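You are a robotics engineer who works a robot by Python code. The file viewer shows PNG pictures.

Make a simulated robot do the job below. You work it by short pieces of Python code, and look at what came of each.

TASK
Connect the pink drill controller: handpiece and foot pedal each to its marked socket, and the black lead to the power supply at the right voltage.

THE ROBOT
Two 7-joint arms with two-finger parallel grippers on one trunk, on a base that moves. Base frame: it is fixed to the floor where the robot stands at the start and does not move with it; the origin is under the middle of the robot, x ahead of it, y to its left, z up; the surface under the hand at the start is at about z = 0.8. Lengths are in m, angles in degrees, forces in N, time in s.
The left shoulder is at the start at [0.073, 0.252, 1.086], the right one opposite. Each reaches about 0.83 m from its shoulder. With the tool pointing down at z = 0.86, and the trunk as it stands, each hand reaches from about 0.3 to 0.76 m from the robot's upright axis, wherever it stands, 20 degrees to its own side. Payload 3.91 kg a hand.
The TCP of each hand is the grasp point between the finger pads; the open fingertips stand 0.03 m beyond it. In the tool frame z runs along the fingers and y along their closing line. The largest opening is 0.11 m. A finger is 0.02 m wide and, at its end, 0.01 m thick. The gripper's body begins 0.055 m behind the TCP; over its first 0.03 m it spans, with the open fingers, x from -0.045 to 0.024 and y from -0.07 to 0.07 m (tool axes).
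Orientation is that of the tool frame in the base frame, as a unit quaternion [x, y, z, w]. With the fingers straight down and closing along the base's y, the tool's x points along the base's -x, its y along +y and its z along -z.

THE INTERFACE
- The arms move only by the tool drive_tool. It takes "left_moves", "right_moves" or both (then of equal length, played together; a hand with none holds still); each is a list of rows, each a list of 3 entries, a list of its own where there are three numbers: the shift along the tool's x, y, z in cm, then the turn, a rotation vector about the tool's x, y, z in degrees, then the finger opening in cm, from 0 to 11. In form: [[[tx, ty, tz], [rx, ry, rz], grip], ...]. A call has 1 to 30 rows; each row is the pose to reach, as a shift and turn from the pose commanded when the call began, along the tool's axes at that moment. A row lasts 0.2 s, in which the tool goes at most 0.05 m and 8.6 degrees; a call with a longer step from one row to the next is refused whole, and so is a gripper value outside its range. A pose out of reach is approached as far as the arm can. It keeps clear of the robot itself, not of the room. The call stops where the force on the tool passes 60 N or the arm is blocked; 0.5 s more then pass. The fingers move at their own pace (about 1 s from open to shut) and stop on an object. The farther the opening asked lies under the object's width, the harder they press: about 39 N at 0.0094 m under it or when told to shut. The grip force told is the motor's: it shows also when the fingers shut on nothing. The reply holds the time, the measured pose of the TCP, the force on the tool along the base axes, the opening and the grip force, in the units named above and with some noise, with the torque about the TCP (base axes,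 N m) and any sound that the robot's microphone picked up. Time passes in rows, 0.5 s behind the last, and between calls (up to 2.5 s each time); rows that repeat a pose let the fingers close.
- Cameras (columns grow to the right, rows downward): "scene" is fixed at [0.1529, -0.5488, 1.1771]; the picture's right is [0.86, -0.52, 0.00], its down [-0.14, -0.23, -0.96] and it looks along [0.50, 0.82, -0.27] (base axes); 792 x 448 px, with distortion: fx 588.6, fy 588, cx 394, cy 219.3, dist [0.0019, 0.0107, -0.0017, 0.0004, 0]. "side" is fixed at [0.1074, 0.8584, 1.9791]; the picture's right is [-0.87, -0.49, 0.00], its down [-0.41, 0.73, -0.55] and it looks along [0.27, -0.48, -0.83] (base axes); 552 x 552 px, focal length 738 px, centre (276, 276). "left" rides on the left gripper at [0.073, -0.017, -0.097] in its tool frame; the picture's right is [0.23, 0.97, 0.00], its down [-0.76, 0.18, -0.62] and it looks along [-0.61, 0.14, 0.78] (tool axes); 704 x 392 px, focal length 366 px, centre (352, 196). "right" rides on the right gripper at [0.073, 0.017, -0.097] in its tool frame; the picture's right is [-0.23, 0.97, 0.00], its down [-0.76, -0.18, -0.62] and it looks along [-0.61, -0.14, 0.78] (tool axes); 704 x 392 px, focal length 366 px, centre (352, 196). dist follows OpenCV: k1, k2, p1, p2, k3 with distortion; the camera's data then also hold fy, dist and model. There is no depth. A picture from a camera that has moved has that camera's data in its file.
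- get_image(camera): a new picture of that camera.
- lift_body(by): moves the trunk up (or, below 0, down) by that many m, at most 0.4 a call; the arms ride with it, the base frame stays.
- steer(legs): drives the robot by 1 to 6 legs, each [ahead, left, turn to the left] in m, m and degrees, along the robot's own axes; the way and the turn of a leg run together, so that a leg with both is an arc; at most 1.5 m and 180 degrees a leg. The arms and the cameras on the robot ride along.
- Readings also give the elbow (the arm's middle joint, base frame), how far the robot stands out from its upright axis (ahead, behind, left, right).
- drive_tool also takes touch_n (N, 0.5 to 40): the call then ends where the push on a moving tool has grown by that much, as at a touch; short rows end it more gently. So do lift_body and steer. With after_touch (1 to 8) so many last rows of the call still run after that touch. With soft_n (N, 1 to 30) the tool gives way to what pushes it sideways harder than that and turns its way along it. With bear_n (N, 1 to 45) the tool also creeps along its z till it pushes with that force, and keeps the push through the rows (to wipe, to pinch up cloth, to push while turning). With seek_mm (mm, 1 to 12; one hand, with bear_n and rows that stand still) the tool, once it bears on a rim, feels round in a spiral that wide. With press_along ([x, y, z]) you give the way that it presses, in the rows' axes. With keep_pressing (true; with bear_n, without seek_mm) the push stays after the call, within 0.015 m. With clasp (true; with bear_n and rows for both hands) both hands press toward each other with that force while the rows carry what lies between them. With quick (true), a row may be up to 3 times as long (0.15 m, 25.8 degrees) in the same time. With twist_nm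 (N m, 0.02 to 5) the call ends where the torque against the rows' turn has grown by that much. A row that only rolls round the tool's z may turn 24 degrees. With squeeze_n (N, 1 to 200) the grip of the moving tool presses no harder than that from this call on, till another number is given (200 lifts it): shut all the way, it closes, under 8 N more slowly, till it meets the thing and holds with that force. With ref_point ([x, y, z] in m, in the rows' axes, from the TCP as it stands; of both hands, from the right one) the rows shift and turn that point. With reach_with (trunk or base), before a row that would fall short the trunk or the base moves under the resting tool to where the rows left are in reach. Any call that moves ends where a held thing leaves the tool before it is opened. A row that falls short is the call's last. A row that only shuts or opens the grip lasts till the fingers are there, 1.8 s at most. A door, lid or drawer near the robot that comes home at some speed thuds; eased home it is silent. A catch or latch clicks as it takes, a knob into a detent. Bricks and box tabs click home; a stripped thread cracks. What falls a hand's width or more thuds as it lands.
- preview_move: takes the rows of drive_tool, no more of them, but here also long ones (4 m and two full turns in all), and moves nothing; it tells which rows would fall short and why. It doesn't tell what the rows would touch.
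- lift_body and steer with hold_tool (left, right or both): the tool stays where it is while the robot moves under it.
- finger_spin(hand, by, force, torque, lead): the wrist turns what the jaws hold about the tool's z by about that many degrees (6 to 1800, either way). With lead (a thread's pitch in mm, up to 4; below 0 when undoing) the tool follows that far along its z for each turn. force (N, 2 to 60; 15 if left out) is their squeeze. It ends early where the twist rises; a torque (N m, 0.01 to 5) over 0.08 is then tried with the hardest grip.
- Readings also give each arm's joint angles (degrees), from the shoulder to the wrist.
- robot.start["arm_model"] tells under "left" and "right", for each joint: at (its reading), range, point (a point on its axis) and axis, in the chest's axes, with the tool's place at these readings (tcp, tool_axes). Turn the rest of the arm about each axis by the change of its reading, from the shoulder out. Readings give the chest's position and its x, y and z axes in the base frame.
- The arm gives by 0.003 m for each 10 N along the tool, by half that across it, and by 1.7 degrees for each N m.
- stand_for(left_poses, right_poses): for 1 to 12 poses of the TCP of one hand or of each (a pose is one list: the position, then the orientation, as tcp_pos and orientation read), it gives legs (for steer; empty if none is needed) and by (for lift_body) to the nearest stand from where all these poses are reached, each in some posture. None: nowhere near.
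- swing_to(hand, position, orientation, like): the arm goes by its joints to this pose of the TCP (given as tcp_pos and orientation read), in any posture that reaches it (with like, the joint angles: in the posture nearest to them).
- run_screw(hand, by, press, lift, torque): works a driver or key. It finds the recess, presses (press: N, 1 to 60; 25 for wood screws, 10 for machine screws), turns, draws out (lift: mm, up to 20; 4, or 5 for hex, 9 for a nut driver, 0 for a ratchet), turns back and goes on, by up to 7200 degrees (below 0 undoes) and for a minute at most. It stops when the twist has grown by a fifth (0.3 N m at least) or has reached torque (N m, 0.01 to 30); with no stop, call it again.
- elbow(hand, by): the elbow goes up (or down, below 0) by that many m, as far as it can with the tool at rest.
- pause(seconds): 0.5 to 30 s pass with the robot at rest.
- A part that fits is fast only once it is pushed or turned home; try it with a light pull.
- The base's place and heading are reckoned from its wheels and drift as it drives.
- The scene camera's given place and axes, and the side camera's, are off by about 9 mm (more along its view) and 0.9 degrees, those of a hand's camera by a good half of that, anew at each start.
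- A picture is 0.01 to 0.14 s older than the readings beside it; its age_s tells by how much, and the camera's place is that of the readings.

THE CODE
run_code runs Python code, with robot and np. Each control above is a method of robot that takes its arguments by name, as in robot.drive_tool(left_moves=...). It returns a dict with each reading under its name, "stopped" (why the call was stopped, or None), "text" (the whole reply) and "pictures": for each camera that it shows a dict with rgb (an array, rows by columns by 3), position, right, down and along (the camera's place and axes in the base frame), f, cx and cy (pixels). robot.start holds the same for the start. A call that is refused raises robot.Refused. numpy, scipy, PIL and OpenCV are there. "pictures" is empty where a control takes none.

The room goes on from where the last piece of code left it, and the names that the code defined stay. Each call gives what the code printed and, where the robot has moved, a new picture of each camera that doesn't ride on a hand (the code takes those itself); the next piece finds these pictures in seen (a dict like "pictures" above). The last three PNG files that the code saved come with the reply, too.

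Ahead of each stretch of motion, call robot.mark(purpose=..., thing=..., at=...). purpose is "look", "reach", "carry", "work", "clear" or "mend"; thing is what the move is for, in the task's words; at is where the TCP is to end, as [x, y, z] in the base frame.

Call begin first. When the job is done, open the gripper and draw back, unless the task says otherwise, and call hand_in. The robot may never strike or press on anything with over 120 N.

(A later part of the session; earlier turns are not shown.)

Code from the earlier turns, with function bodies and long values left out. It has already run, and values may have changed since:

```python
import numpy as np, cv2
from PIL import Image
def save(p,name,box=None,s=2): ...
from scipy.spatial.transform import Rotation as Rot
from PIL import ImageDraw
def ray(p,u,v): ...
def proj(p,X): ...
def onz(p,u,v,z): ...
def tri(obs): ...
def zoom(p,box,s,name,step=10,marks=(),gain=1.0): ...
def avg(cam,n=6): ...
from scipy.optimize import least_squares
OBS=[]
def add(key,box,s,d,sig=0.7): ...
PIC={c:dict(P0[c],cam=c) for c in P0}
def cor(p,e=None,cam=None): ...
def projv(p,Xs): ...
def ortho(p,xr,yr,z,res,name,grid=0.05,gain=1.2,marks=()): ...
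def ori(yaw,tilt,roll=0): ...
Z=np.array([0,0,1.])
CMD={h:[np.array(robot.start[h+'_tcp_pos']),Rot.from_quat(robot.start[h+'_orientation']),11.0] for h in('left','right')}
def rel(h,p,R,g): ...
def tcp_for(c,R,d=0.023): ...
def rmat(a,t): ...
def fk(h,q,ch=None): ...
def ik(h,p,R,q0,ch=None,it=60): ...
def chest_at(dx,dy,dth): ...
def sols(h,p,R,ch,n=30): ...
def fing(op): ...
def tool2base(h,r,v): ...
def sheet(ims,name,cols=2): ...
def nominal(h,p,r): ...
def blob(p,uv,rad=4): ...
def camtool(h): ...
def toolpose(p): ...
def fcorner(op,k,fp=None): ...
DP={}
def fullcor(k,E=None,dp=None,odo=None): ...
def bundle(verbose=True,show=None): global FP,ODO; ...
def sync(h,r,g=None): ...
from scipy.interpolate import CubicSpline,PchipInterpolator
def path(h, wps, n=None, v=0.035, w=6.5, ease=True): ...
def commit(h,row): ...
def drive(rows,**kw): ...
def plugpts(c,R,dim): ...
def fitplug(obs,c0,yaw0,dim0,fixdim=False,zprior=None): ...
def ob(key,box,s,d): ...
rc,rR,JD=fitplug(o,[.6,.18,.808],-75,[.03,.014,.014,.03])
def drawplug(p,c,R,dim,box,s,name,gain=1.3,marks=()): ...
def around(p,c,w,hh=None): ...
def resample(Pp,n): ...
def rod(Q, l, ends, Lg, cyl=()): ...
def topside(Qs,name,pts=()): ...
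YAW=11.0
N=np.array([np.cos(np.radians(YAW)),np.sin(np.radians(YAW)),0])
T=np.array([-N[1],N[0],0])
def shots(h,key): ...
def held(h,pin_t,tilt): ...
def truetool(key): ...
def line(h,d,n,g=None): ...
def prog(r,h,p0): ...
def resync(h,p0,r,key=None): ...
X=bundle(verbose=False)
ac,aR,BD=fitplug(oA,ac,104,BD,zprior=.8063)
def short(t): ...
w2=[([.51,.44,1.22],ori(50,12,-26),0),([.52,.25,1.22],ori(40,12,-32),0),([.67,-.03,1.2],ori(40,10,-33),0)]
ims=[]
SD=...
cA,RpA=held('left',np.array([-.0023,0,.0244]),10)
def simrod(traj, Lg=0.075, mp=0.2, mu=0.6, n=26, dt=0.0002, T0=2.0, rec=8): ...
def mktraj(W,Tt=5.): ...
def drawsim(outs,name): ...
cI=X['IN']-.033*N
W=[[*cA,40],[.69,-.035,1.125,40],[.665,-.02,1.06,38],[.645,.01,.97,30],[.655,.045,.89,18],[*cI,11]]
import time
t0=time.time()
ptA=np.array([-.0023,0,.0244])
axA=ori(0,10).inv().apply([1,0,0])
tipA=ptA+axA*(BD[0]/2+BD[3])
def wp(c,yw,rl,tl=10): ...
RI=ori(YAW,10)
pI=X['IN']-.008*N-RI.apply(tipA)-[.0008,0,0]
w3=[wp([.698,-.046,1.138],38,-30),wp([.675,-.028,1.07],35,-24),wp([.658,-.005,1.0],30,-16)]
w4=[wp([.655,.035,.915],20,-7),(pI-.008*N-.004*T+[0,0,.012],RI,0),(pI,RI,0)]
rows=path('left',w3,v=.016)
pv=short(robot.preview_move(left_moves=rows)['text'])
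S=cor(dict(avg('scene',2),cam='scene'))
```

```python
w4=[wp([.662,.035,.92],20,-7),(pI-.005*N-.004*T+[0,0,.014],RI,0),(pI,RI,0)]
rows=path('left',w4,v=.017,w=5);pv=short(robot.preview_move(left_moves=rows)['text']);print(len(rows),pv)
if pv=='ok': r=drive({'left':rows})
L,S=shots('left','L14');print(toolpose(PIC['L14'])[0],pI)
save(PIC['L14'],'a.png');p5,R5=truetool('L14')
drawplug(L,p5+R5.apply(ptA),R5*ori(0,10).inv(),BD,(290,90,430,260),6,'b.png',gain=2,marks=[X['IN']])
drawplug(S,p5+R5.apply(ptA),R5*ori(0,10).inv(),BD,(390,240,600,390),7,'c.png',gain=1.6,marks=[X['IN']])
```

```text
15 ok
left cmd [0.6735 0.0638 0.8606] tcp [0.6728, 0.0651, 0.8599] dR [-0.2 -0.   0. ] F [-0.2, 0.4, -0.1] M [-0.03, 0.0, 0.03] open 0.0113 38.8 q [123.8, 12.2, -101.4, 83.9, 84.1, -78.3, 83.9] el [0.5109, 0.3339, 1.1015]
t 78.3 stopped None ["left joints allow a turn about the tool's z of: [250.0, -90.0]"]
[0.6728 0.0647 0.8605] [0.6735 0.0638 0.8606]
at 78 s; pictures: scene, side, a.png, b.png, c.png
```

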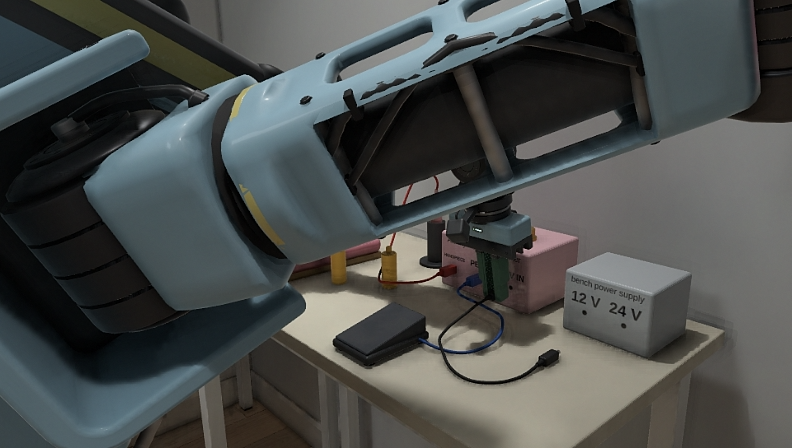

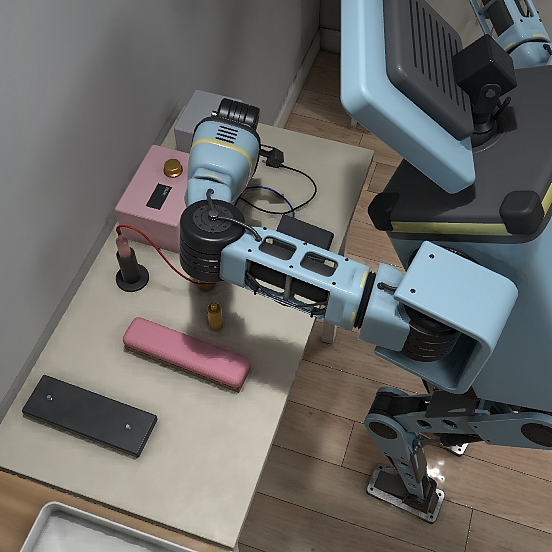

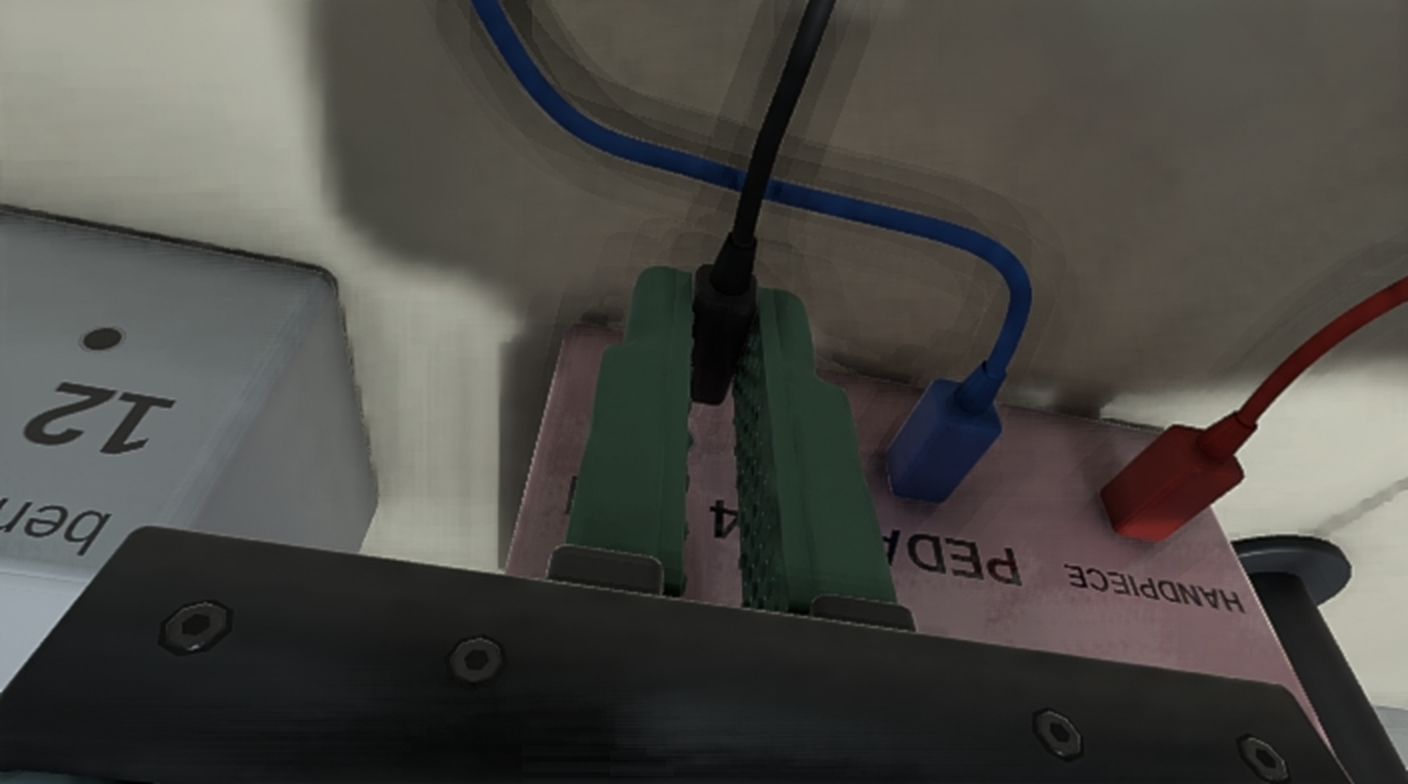

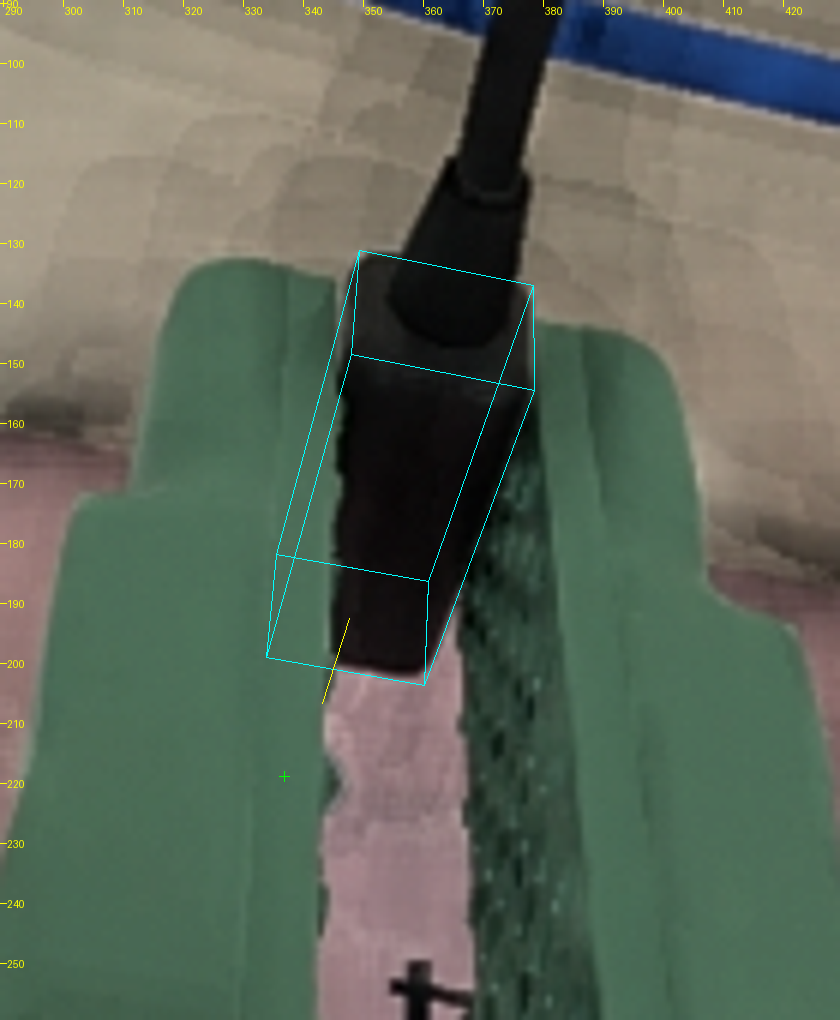

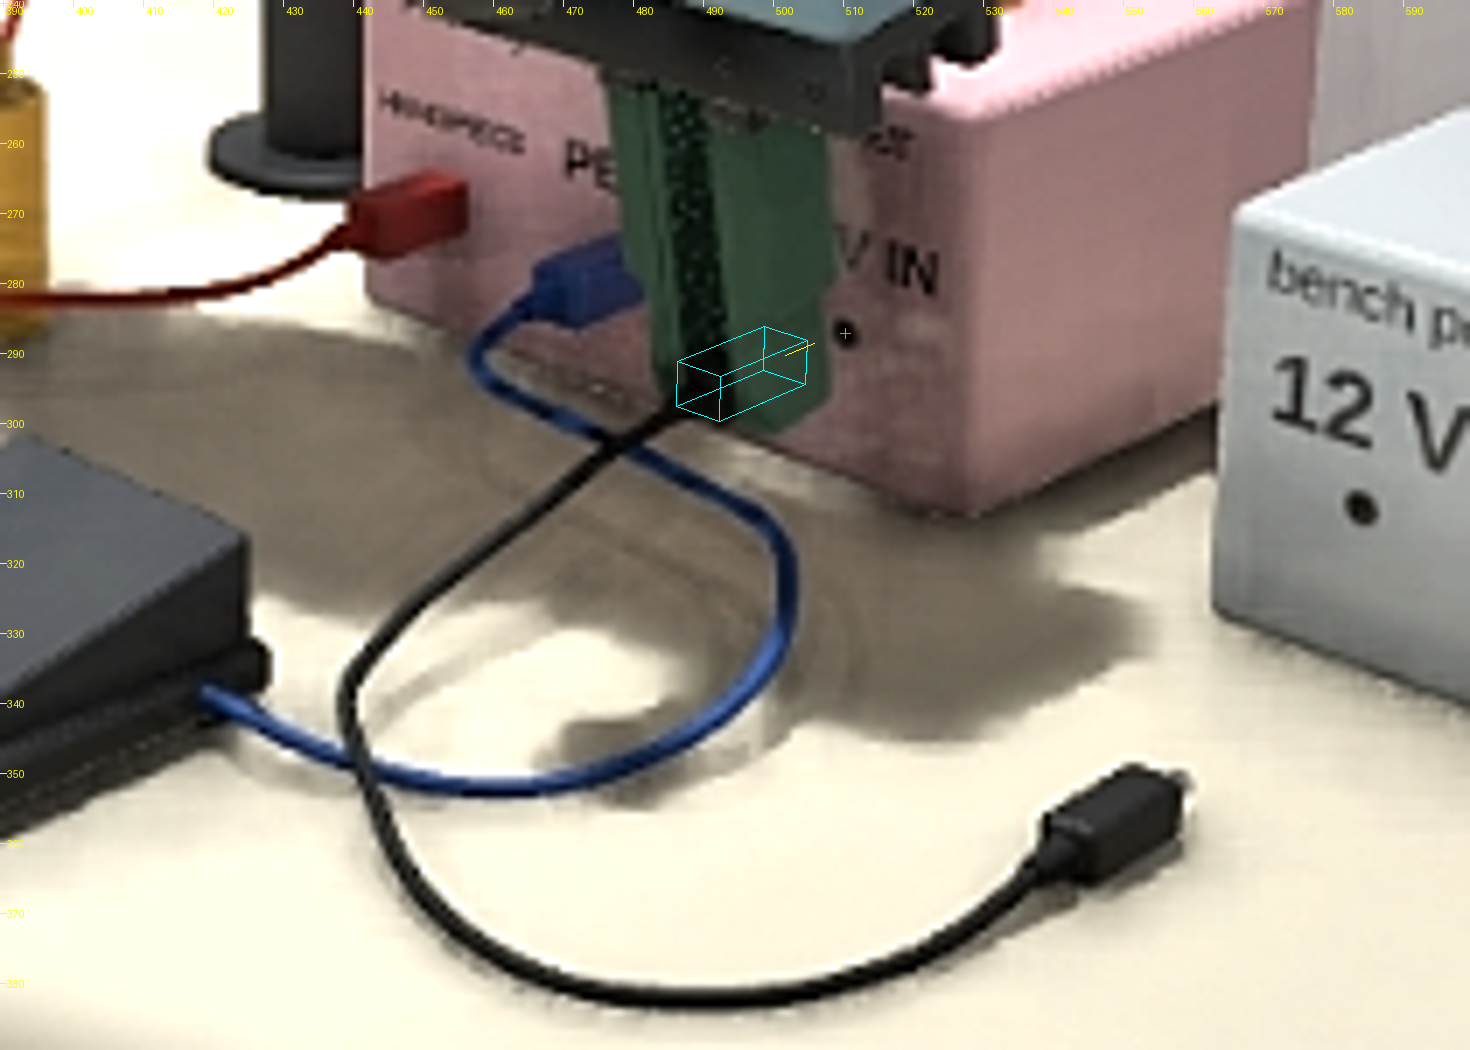

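```python
q=proj(L,X['V12']);u,v=blob(PIC['L14'],q,14);print(u,v,q);OBS.append(('V12','L14',u,v,.35))
X=bundle(verbose=False);L=fullcor('L14');print(DP['L14'][:3]*1000)
p5,R5=truetool('L14');tip=p5+R5.apply(tipA);e=X['IN']-tip;print('socket - tip (n,t,z) mm',1000*np.array([e@N,e@T,e[2]]),'axis',R5.apply(axA),N)
p8,R8=truetool('L8');print('seated red: socket - tool in tool axes',R8.inv().apply(X['H']-p8),' now',R5.inv().apply(X['IN']-p5))
RN=Rot.from_euler('z',YAW,degrees=True)
a=drawplug(L,X['PD']-.0147*N,RN,JD,(430,170,520,265),8,'a.png',gain=1.8).copy();b=drawplug(L,X['H']-.0147*N,RN,JD,(540,190,640,285),8,'a.png',gain=1.8).copy();sheet([a,b],'a.png')
```

```text
51.20529473697563 169.5968548341793 [ 49.7512 169.3908]
[-0.0536 -0.221   0.0842]
socket - tip (n,t,z) mm [ 9.3107 -0.8021 -0.0003] axis [0.9814 0.1917 0.0011] [0.9816 0.1908 0.    ]
seated red: socket - tool in tool axes [-0.0166 -0.0011  0.0285]  now [-0.0352 -0.0008  0.0302]
at 78 s; pictures: a.png
```

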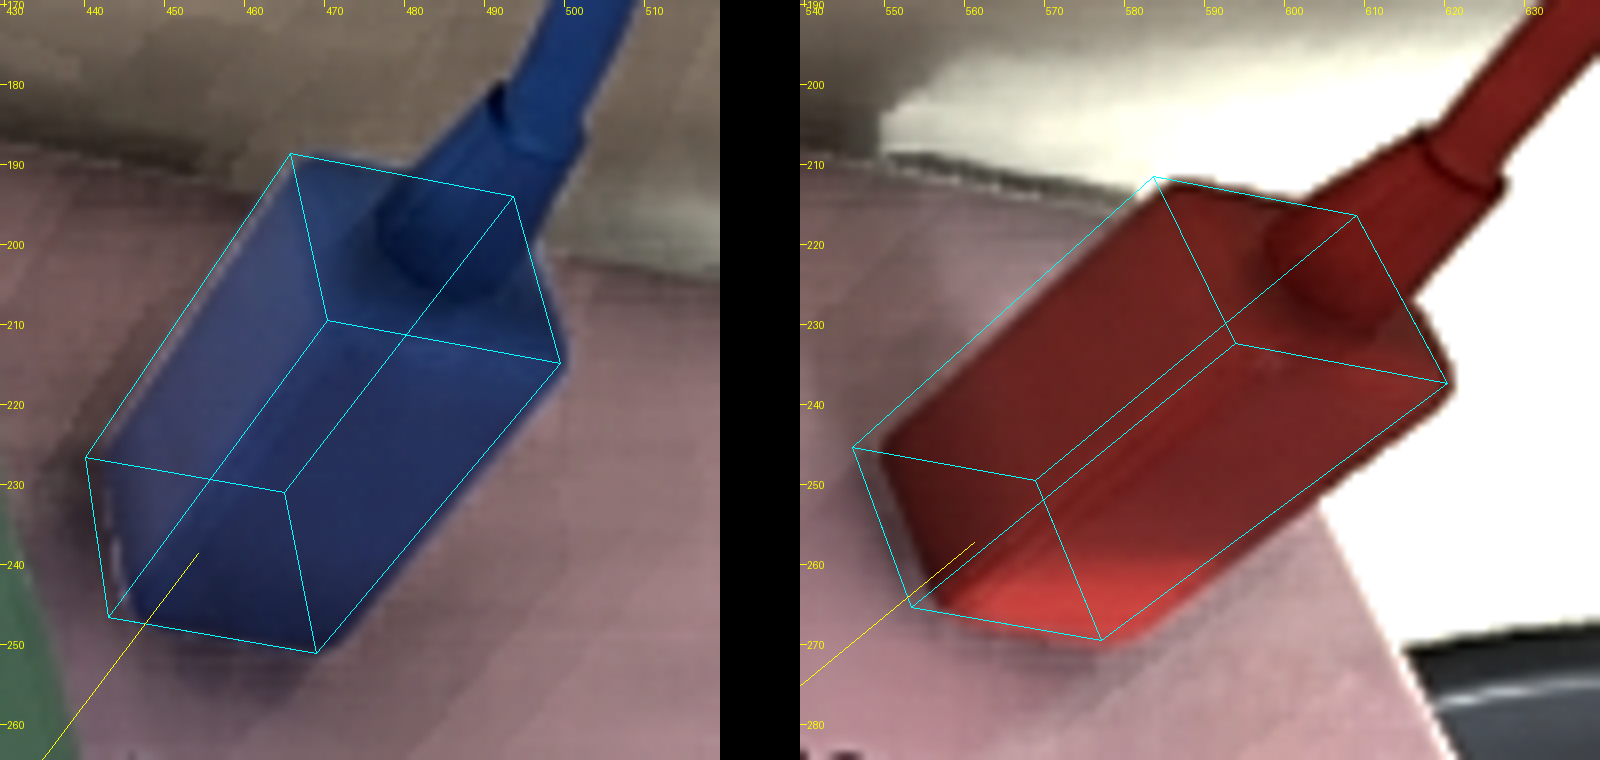

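```python
robot.mark(purpose='work',thing='black lead',at=(pI+.0187*N).tolist())
off=-.0003*T
rows=[rel('left',pI+off+N*s,RI,0) for s in(.003,.0065,.0095,.012,.014)]
r=drive({'left':rows},touch_n=5);prog(r,'left',pI)
if r['stopped'] is None and -np.array(r['left_force'])@N<4.5:
    rows=[rel('left',pI+off+N*s,RI,0) for s in(.017,.0195,.0215,.023,.024,.024)]
    r=drive({'left':rows},touch_n=18);prog(r,'left',pI)
L,S=shots('left','L15');print((toolpose(PIC['L15'])[0]-toolpose(PIC['L14'])[0])@N)
save(PIC['L15'],'a.png');zoom(S,(390,240,600,390),7,'c.png',gain=1.6,marks=[proj(S,X['IN'])-.5])
```

```text
left cmd [0.6873 0.0661 0.8606] tcp [0.6844, 0.0656, 0.8605] dR [-0.1 -0.2  0.1] F [1.0, 0.5, 0.1] M [0.0, 0.02, 0.02] open 0.0113 38.5 q [123.4, 11.7, -100.9, 81.2, 84.2, -78.4, 81.7] el [0.5117, 0.3357, 1.098]
t 80.0 stopped stopped in row 5 (left hand): the force on the tool changed by as much as was asked; the commanded pose now lies on the row's line, as far along as the tool got ["left joints allow a turn about the tool's z of: [250.0, -90.0]", "stopped in row 5 (left hand): the force on the tool changed by as much as was asked; the commanded pose now lies on the row's line, as far along as the tool got"]
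moved n,t,z mm [11.1 -0.3 -0.1] F n,t,z [1.1 0.3 0.1]
0.013166742135650306
at 80 s; pictures: scene, side, a.png, c.png
```

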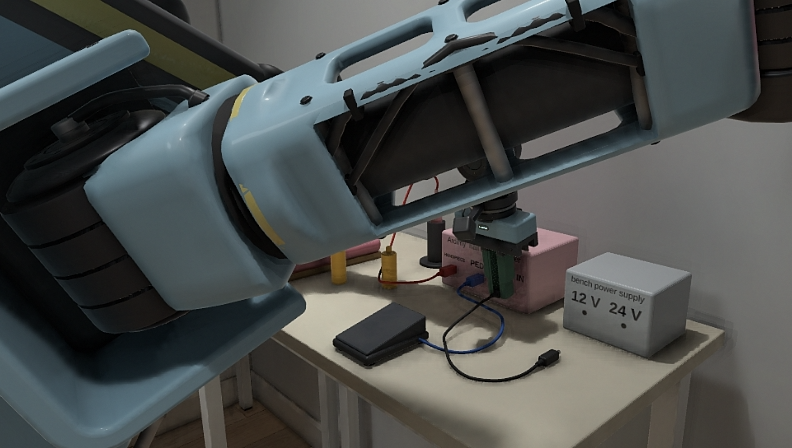

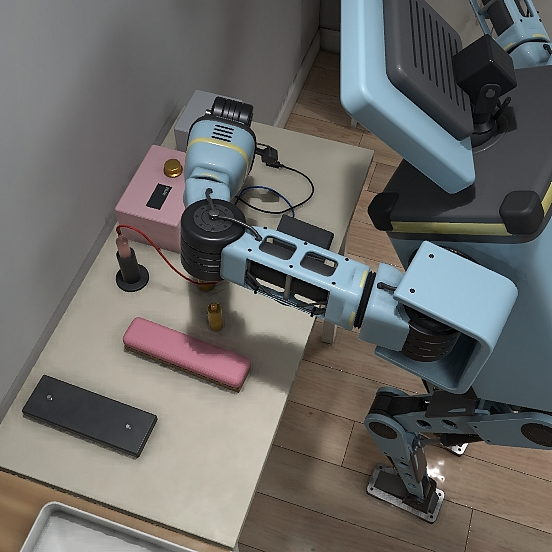

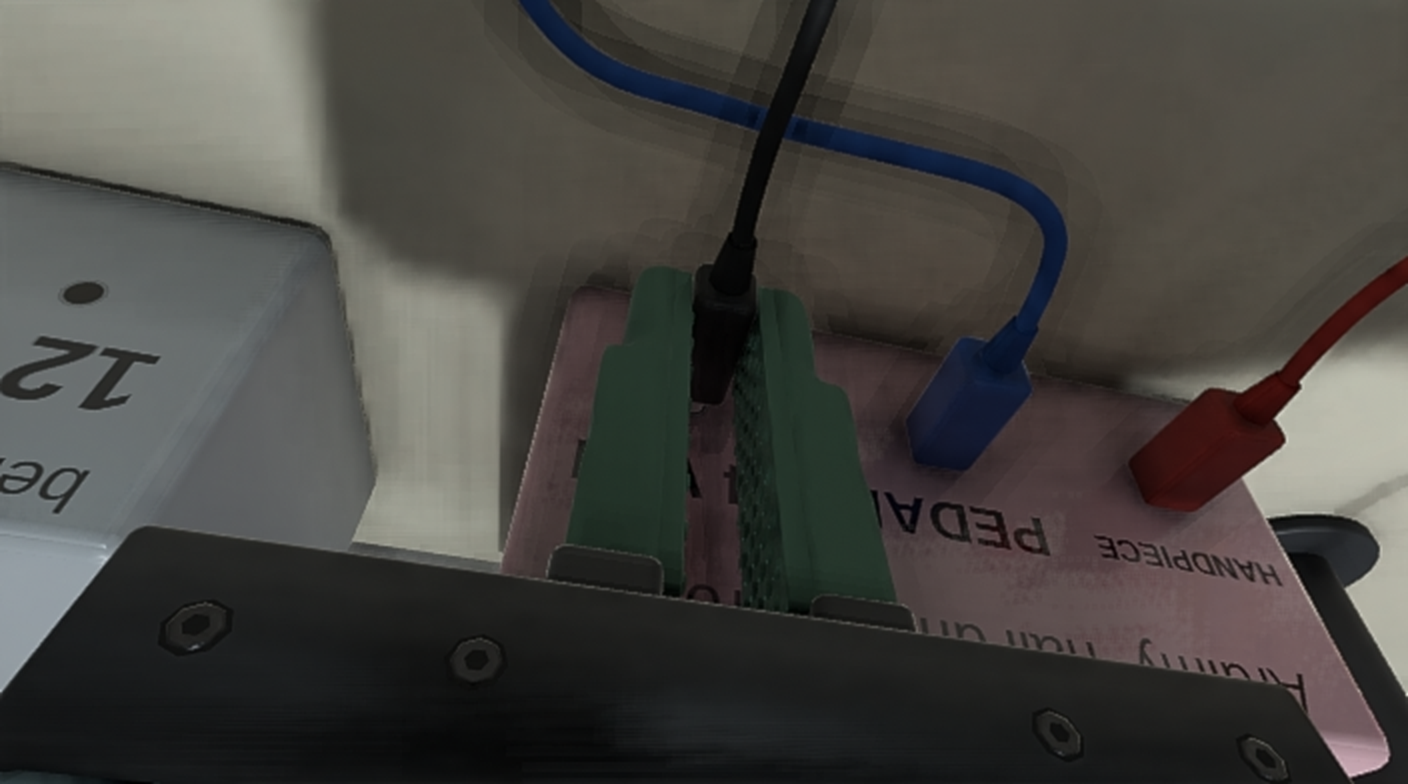

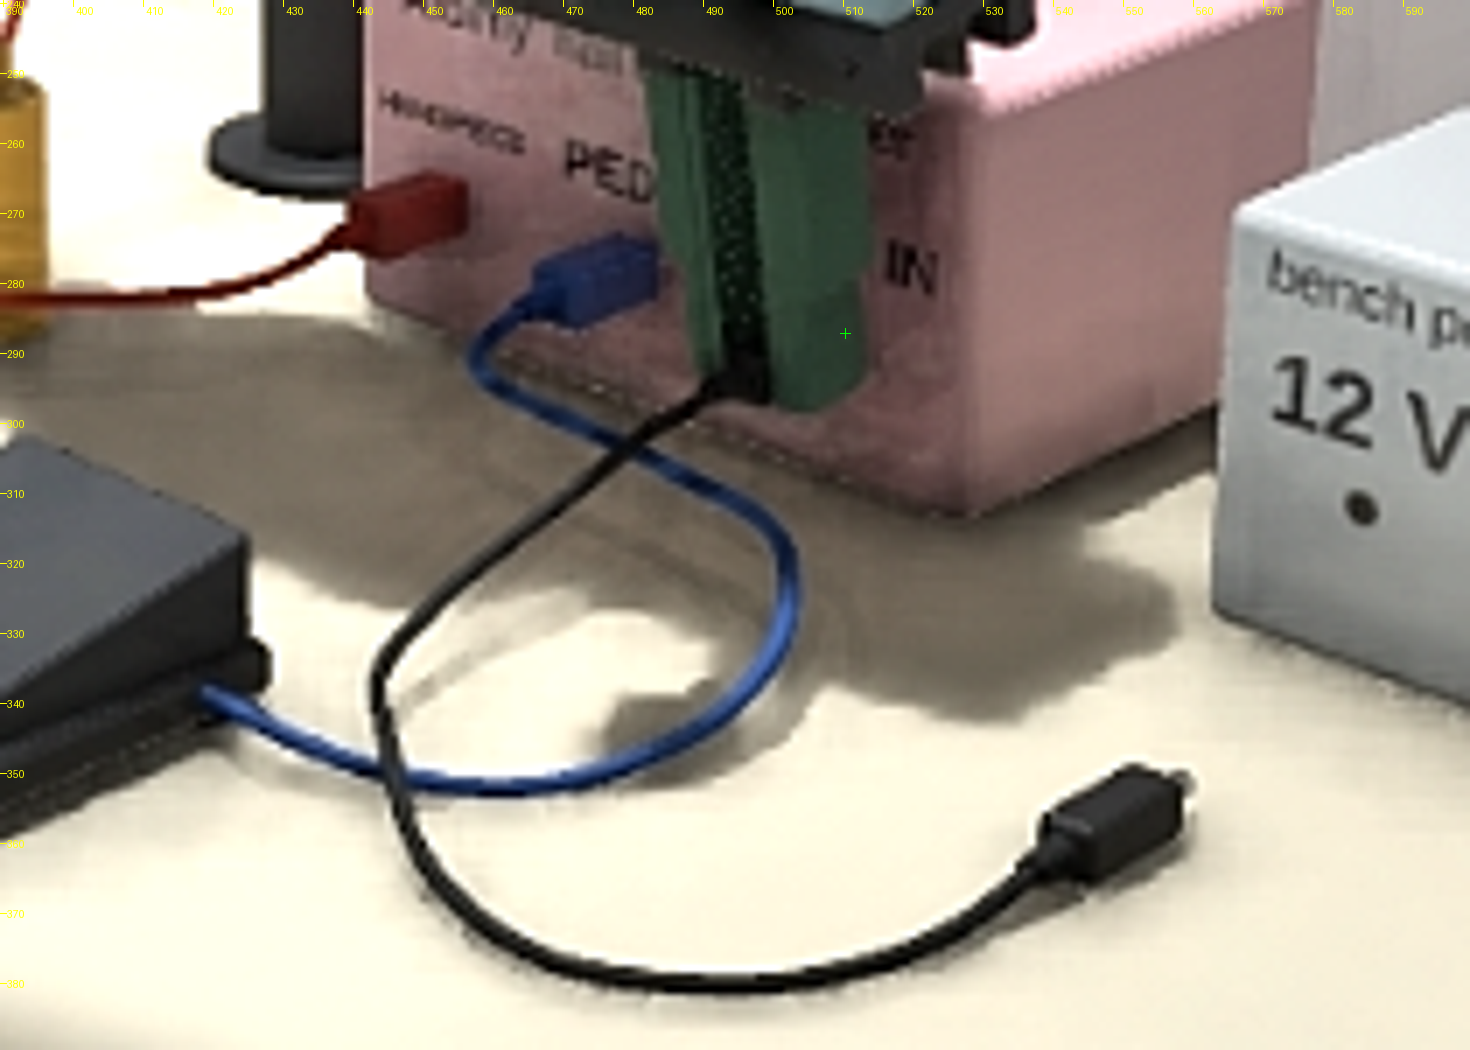

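```python
def travel(k0,k1,name,rad=14):
    a=blob(PIC[k0],proj(fullcor(k0),X[name]),rad);b=blob(PIC[k1],proj(fullcor(k1),X[name]),rad);p=fullcor(k0)
    s=least_squares(lambda x:(proj(p,X[name]-x[0]*N-x[1]*T)-proj(p,X[name]))-(np.array(b)-a),[0,0],x_scale=.001);return (s.x*1000).round(2)
print(travel('L14','L15','V12'),travel('L5','L8','PD'),travel('L5','L6','PD'))
ims=[]
for key in('L14','L15'):
    zoom(PIC[key],(325,170,385,240),11,'a.png',gain=2.6);ims.append(Image.open('a.png').copy())
sheet(ims,'a.png')
```

```text
[13.45 -1.36] [35.8   0.12] [24.31  0.25]
at 80 s; pictures: a.png
```

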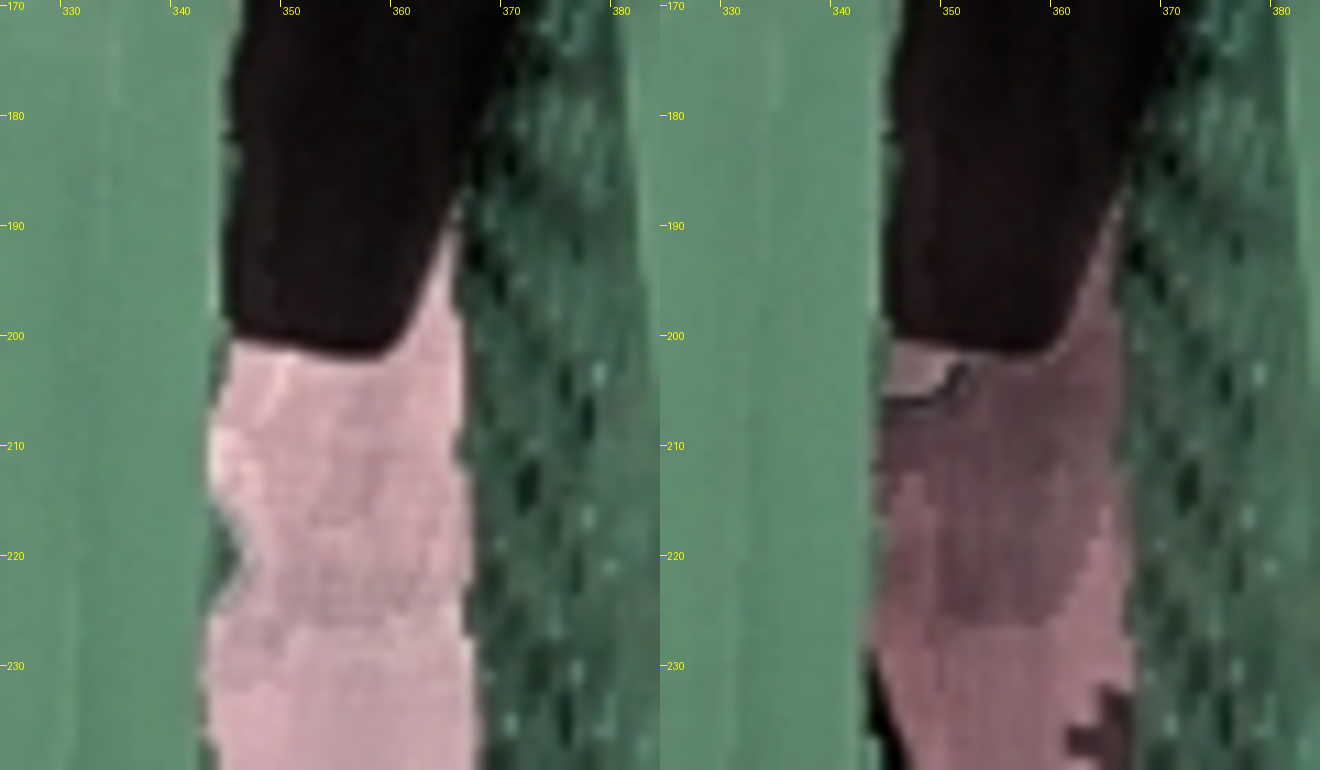

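```python
CMD['left'][0]=pI+off+.012*N;pc=CMD['left'][0].copy()
rows=[rel('left',pc+N*s,RI,0) for s in(.003,.0055,.0075,.009,.0105,.011,.011)]
r=drive({'left':rows},touch_n=18);prog(r,'left',pI)
L,S=shots('left','L16');print((toolpose(PIC['L16'])[0]-toolpose(PIC['L14'])[0])@N,travel('L14','L16','V12'))
ims=[]
for key in('L15','L16'):
    zoom(PIC[key],(320,110,395,240),7,'a.png',gain=2.6);ims.append(Image.open('a.png').copy())
sheet(ims,'a.png')
```

```text
left cmd [0.6961 0.0679 0.8606] tcp [0.691, 0.0679, 0.8613] dR [-0.1  0.5  0.1] F [-9.8, 0.5, 2.5] M [0.02, 0.23, 0.08] open 0.0113 39.0 q [123.0, 11.1, -100.5, 78.6, 84.9, -78.8, 79.5] el [0.5159, 0.329, 1.0952]
t 81.6 stopped None ["left joints allow a turn about the tool's z of: [250.0, -90.0]", 'heard: snap']
moved n,t,z mm [18.   0.7  0.7] F n,t,z [-9.5  2.4  2.5]
0.01953322812893514 [18.69 -0.95]
at 82 s; pictures: scene, side, a.png
```

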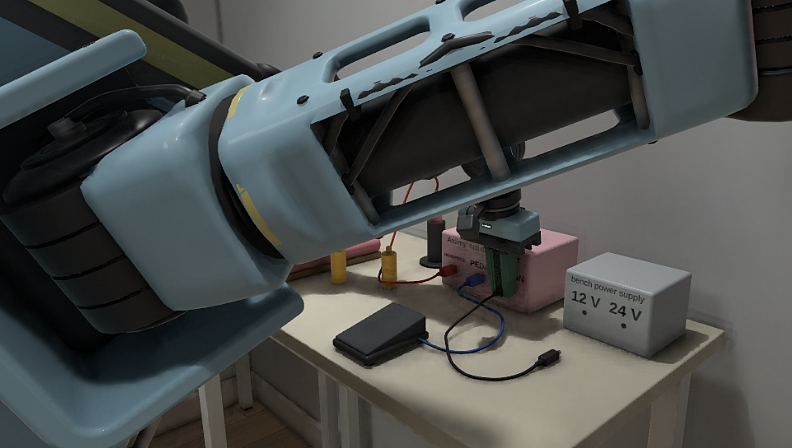

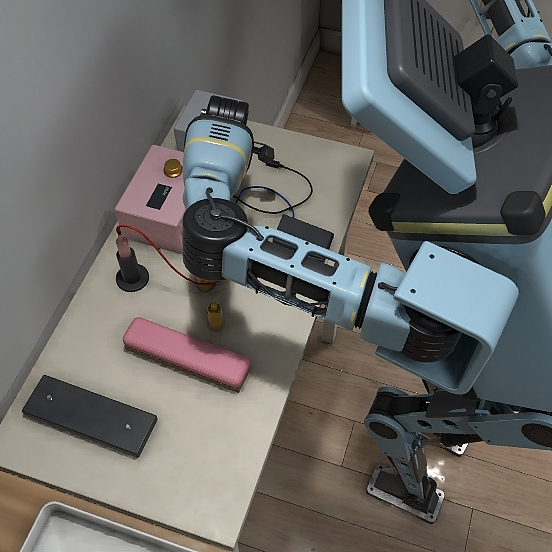

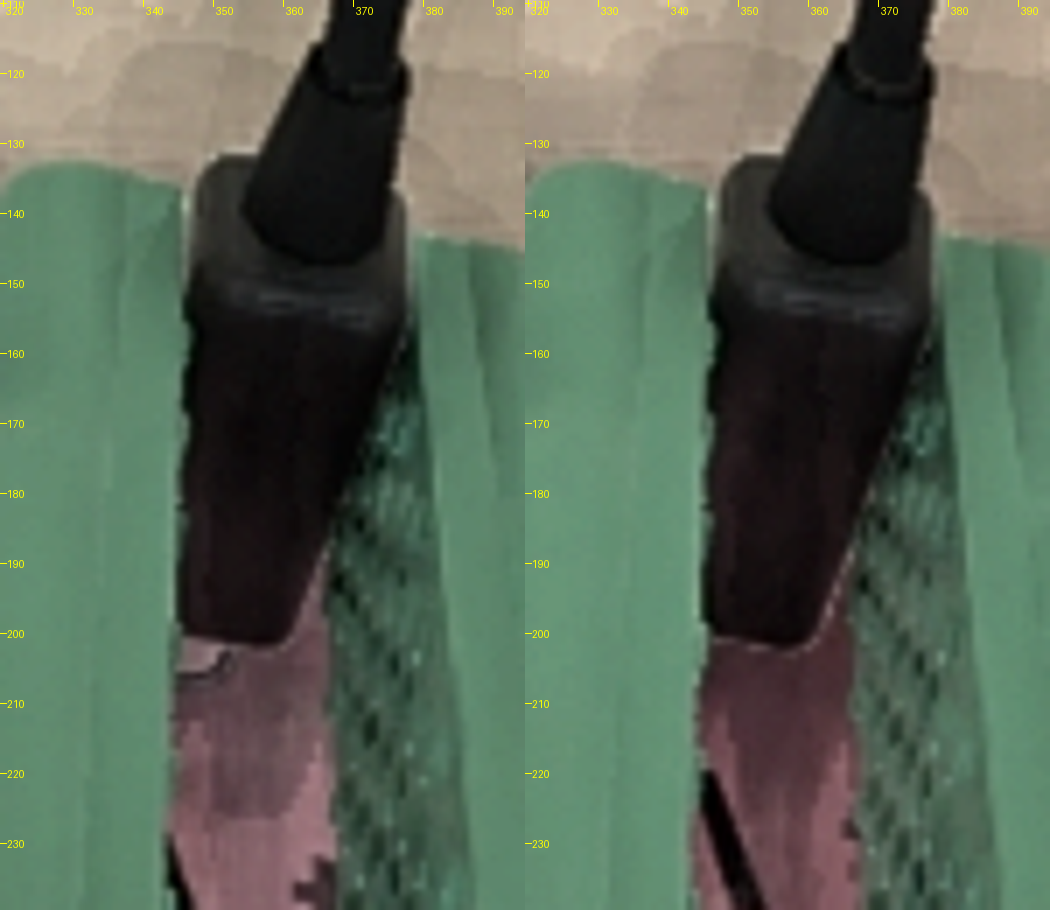

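```python
r=drive({'left':line('left',-.0056*N,3)+line('left',-.0056*N,1)*2});prog(r,'left',pI)
L,S=shots('left','L17');print(travel('L14','L17','V12'));SD=cor(dict(avg('side'),cam='side'))
zoom(S,(520,335,580,380),18,'a.png',gain=2.2,step=5);zoom(SD,(255,145,305,185),18,'b.png',gain=1.8,step=5)
```

```text
left cmd [0.6906 0.0668 0.8606] tcp [0.6907, 0.0679, 0.861] dR [-0.  -0.2  0.2] F [2.0, 2.7, 2.8] M [0.04, -0.05, 0.03] open 0.0113 39.5 q [123.1, 11.4, -100.6, 79.7, 84.0, -78.6, 80.6] el [0.5145, 0.3331, 1.0947]
t 82.7 stopped None ["left joints allow a turn about the tool's z of: [250.0, -90.0]"]
moved n,t,z mm [17.7  0.8  0.4] F n,t,z [2.5 2.3 2.8]
[19.18 -1.14]
at 83 s; pictures: scene, side, a.png, b.png
```

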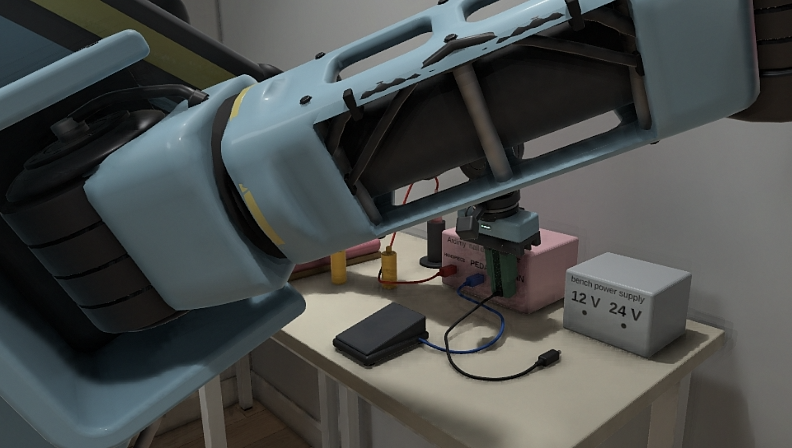

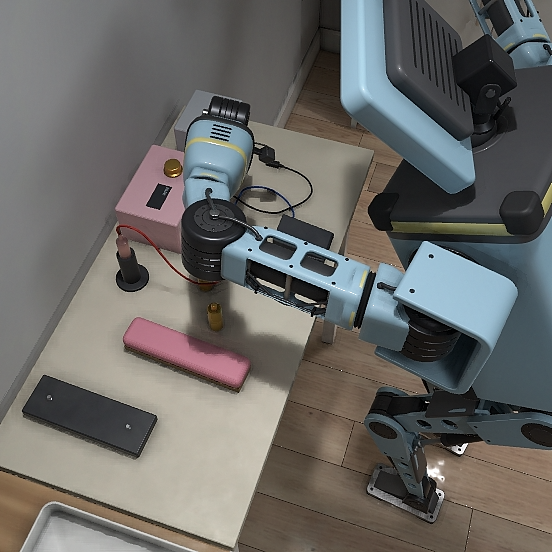

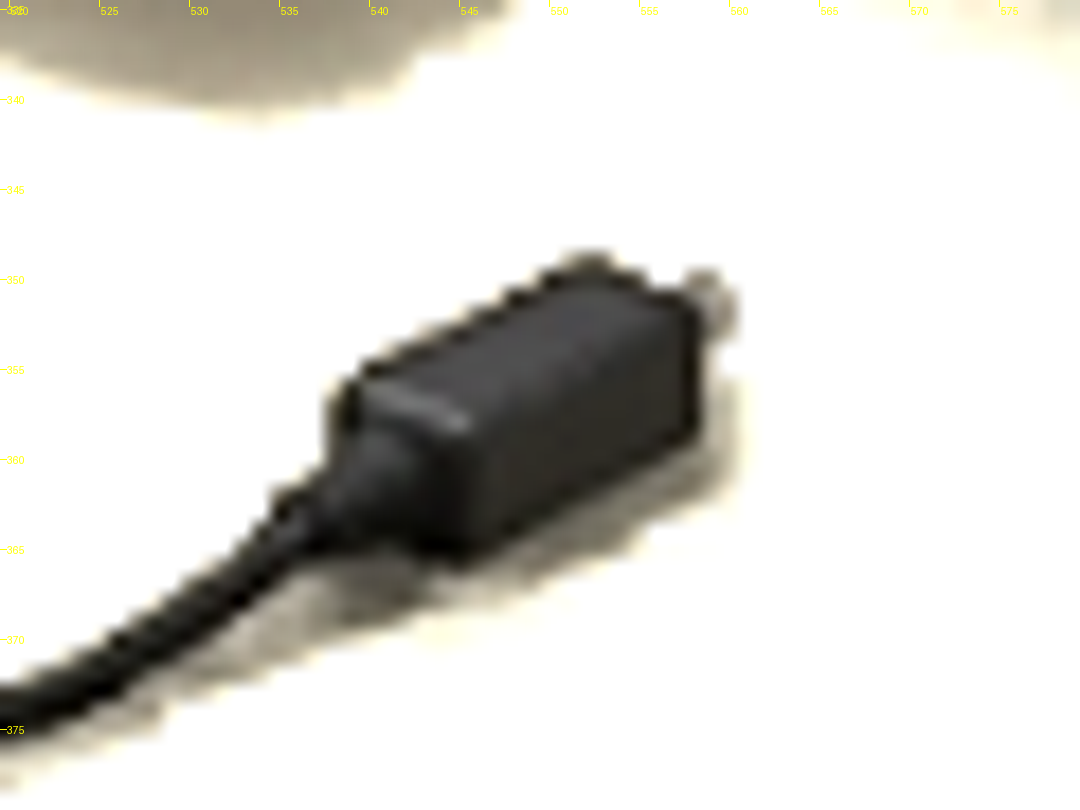

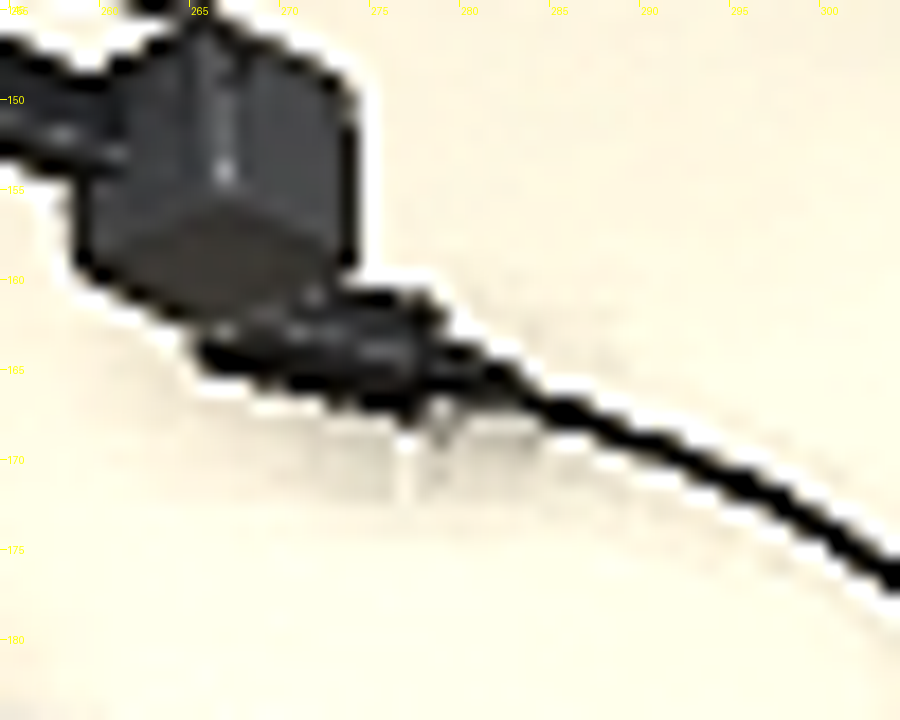

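```python
oB=ob(S,(520,335),18,dict(rlt=(328,385),rrt=(470,425),frt=(703,298),flt=(590,248),rrb=(465,575),frb=(702,438),tip=(722,300)))+ob(SD,(255,145),18,dict(rlb=(412,428),rrt=(445,298),flb=(195,368)))
Bc,BR,_=fitplug(oB,[.64,-.08,.807],15,BD,True,zprior=.8068)
yB=BR.as_euler('ZYX',degrees=True)[0]
RB2=ori(yB,15);pB2=tcp_for(Bc+BR.apply([-.002,0,0]),RB2,.0255);hB2=pB2-RB2.apply([0,0,.025]);print(pB2)
p0=CMD['left'][0]
robot.mark(purpose='clear',thing='black lead',at=[.47,.36,1.06])
r=drive({'left':[[[0,0,0],[0,0,0],3.0]]})
rowsL=path('left',[(p0+[-.012,-.002,.075],RI,3.0),([.60,.14,1.03],ori(11,10),3.0),([.47,.36,1.06],ori(11,5),3.0)],n=19);rowsL+=[rowsL[-1]]*4
rowsR=[[[0,0,0],[0,0,0],3.0]]*6+path('right',[(pB2-RB2.apply([0,0,.13])+[0,-.025,0],RB2,3.0),(hB2,RB2,3.0)],n=17)
pv=robot.preview_move(left_moves=rowsL,right_moves=rowsR)['text'];print(pv)
robot.mark(purpose='reach',thing='black lead',at=hB2.tolist())
if 'every row' in pv: r=drive({'left':rowsL,'right':rowsR})
R8,S=shots('right','R8');print(toolpose(PIC['R8'])[0])
save(PIC['R8'],'a.png');drawplug(R8,Bc,BR,BD,(290,50,420,200),7,'b.png',gain=2)
```

```text
c [ 0.6464 -0.0771  0.8072] ypr [10.2  0.3 -1.3] dim [0.0286 0.0114 0.0101 0.0098] cost 2.6
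[ 0.6379 -0.0787  0.8318]
left cmd [0.6906 0.0668 0.8606] tcp [0.6898, 0.0666, 0.8608] dR [0.3 0.2 0.1] F [-0.1, 0.0, 0.3] M [-0.01, -0.02, 0.0] open 0.0303 0.0 q [123.0, 11.0, -100.6, 79.1, 84.3, -78.9, 80.4] el [0.5139, 0.3292, 1.098]
t 83.4 stopped None ["left joints allow a turn about the tool's z of: [250.0, -90.0]"]
every row is in reach
left cmd [0.47 0.36 1.06] tcp [0.4693, 0.3596, 1.0614] dR [-0.  -0.2  0. ] F [-0.2, 1.7, -0.2] M [0.02, 0.02, 0.02] open 0.0303 0.2 q [146.1, 72.6, -84.3, 130.8, 111.2, -105.5, 72.0] el [0.2937, 0.6011, 1.1467]
right cmd [ 0.6316 -0.0798  0.856 ] tcp [0.6304, -0.0793, 0.854] dR [-0.5  0.3 -0.1] F [0.3, 0.2, -0.7] M [0.01, 0.0, 0.04] open 0.0301 0.0 q [119.4, 34.0, -97.4, 108.5, -107.2, 77.1, -112.8] el [0.4749, -0.3719, 1.0764]
t 88.4 stopped None ["left joints allow a turn about the tool's z of: [240.0, -100.0]", "right joints allow a turn about the tool's z of: [310.0, -60.0]"]
[ 0.6303 -0.0789  0.8542]
at 88 s; pictures: scene, side, a.png, b.png
```

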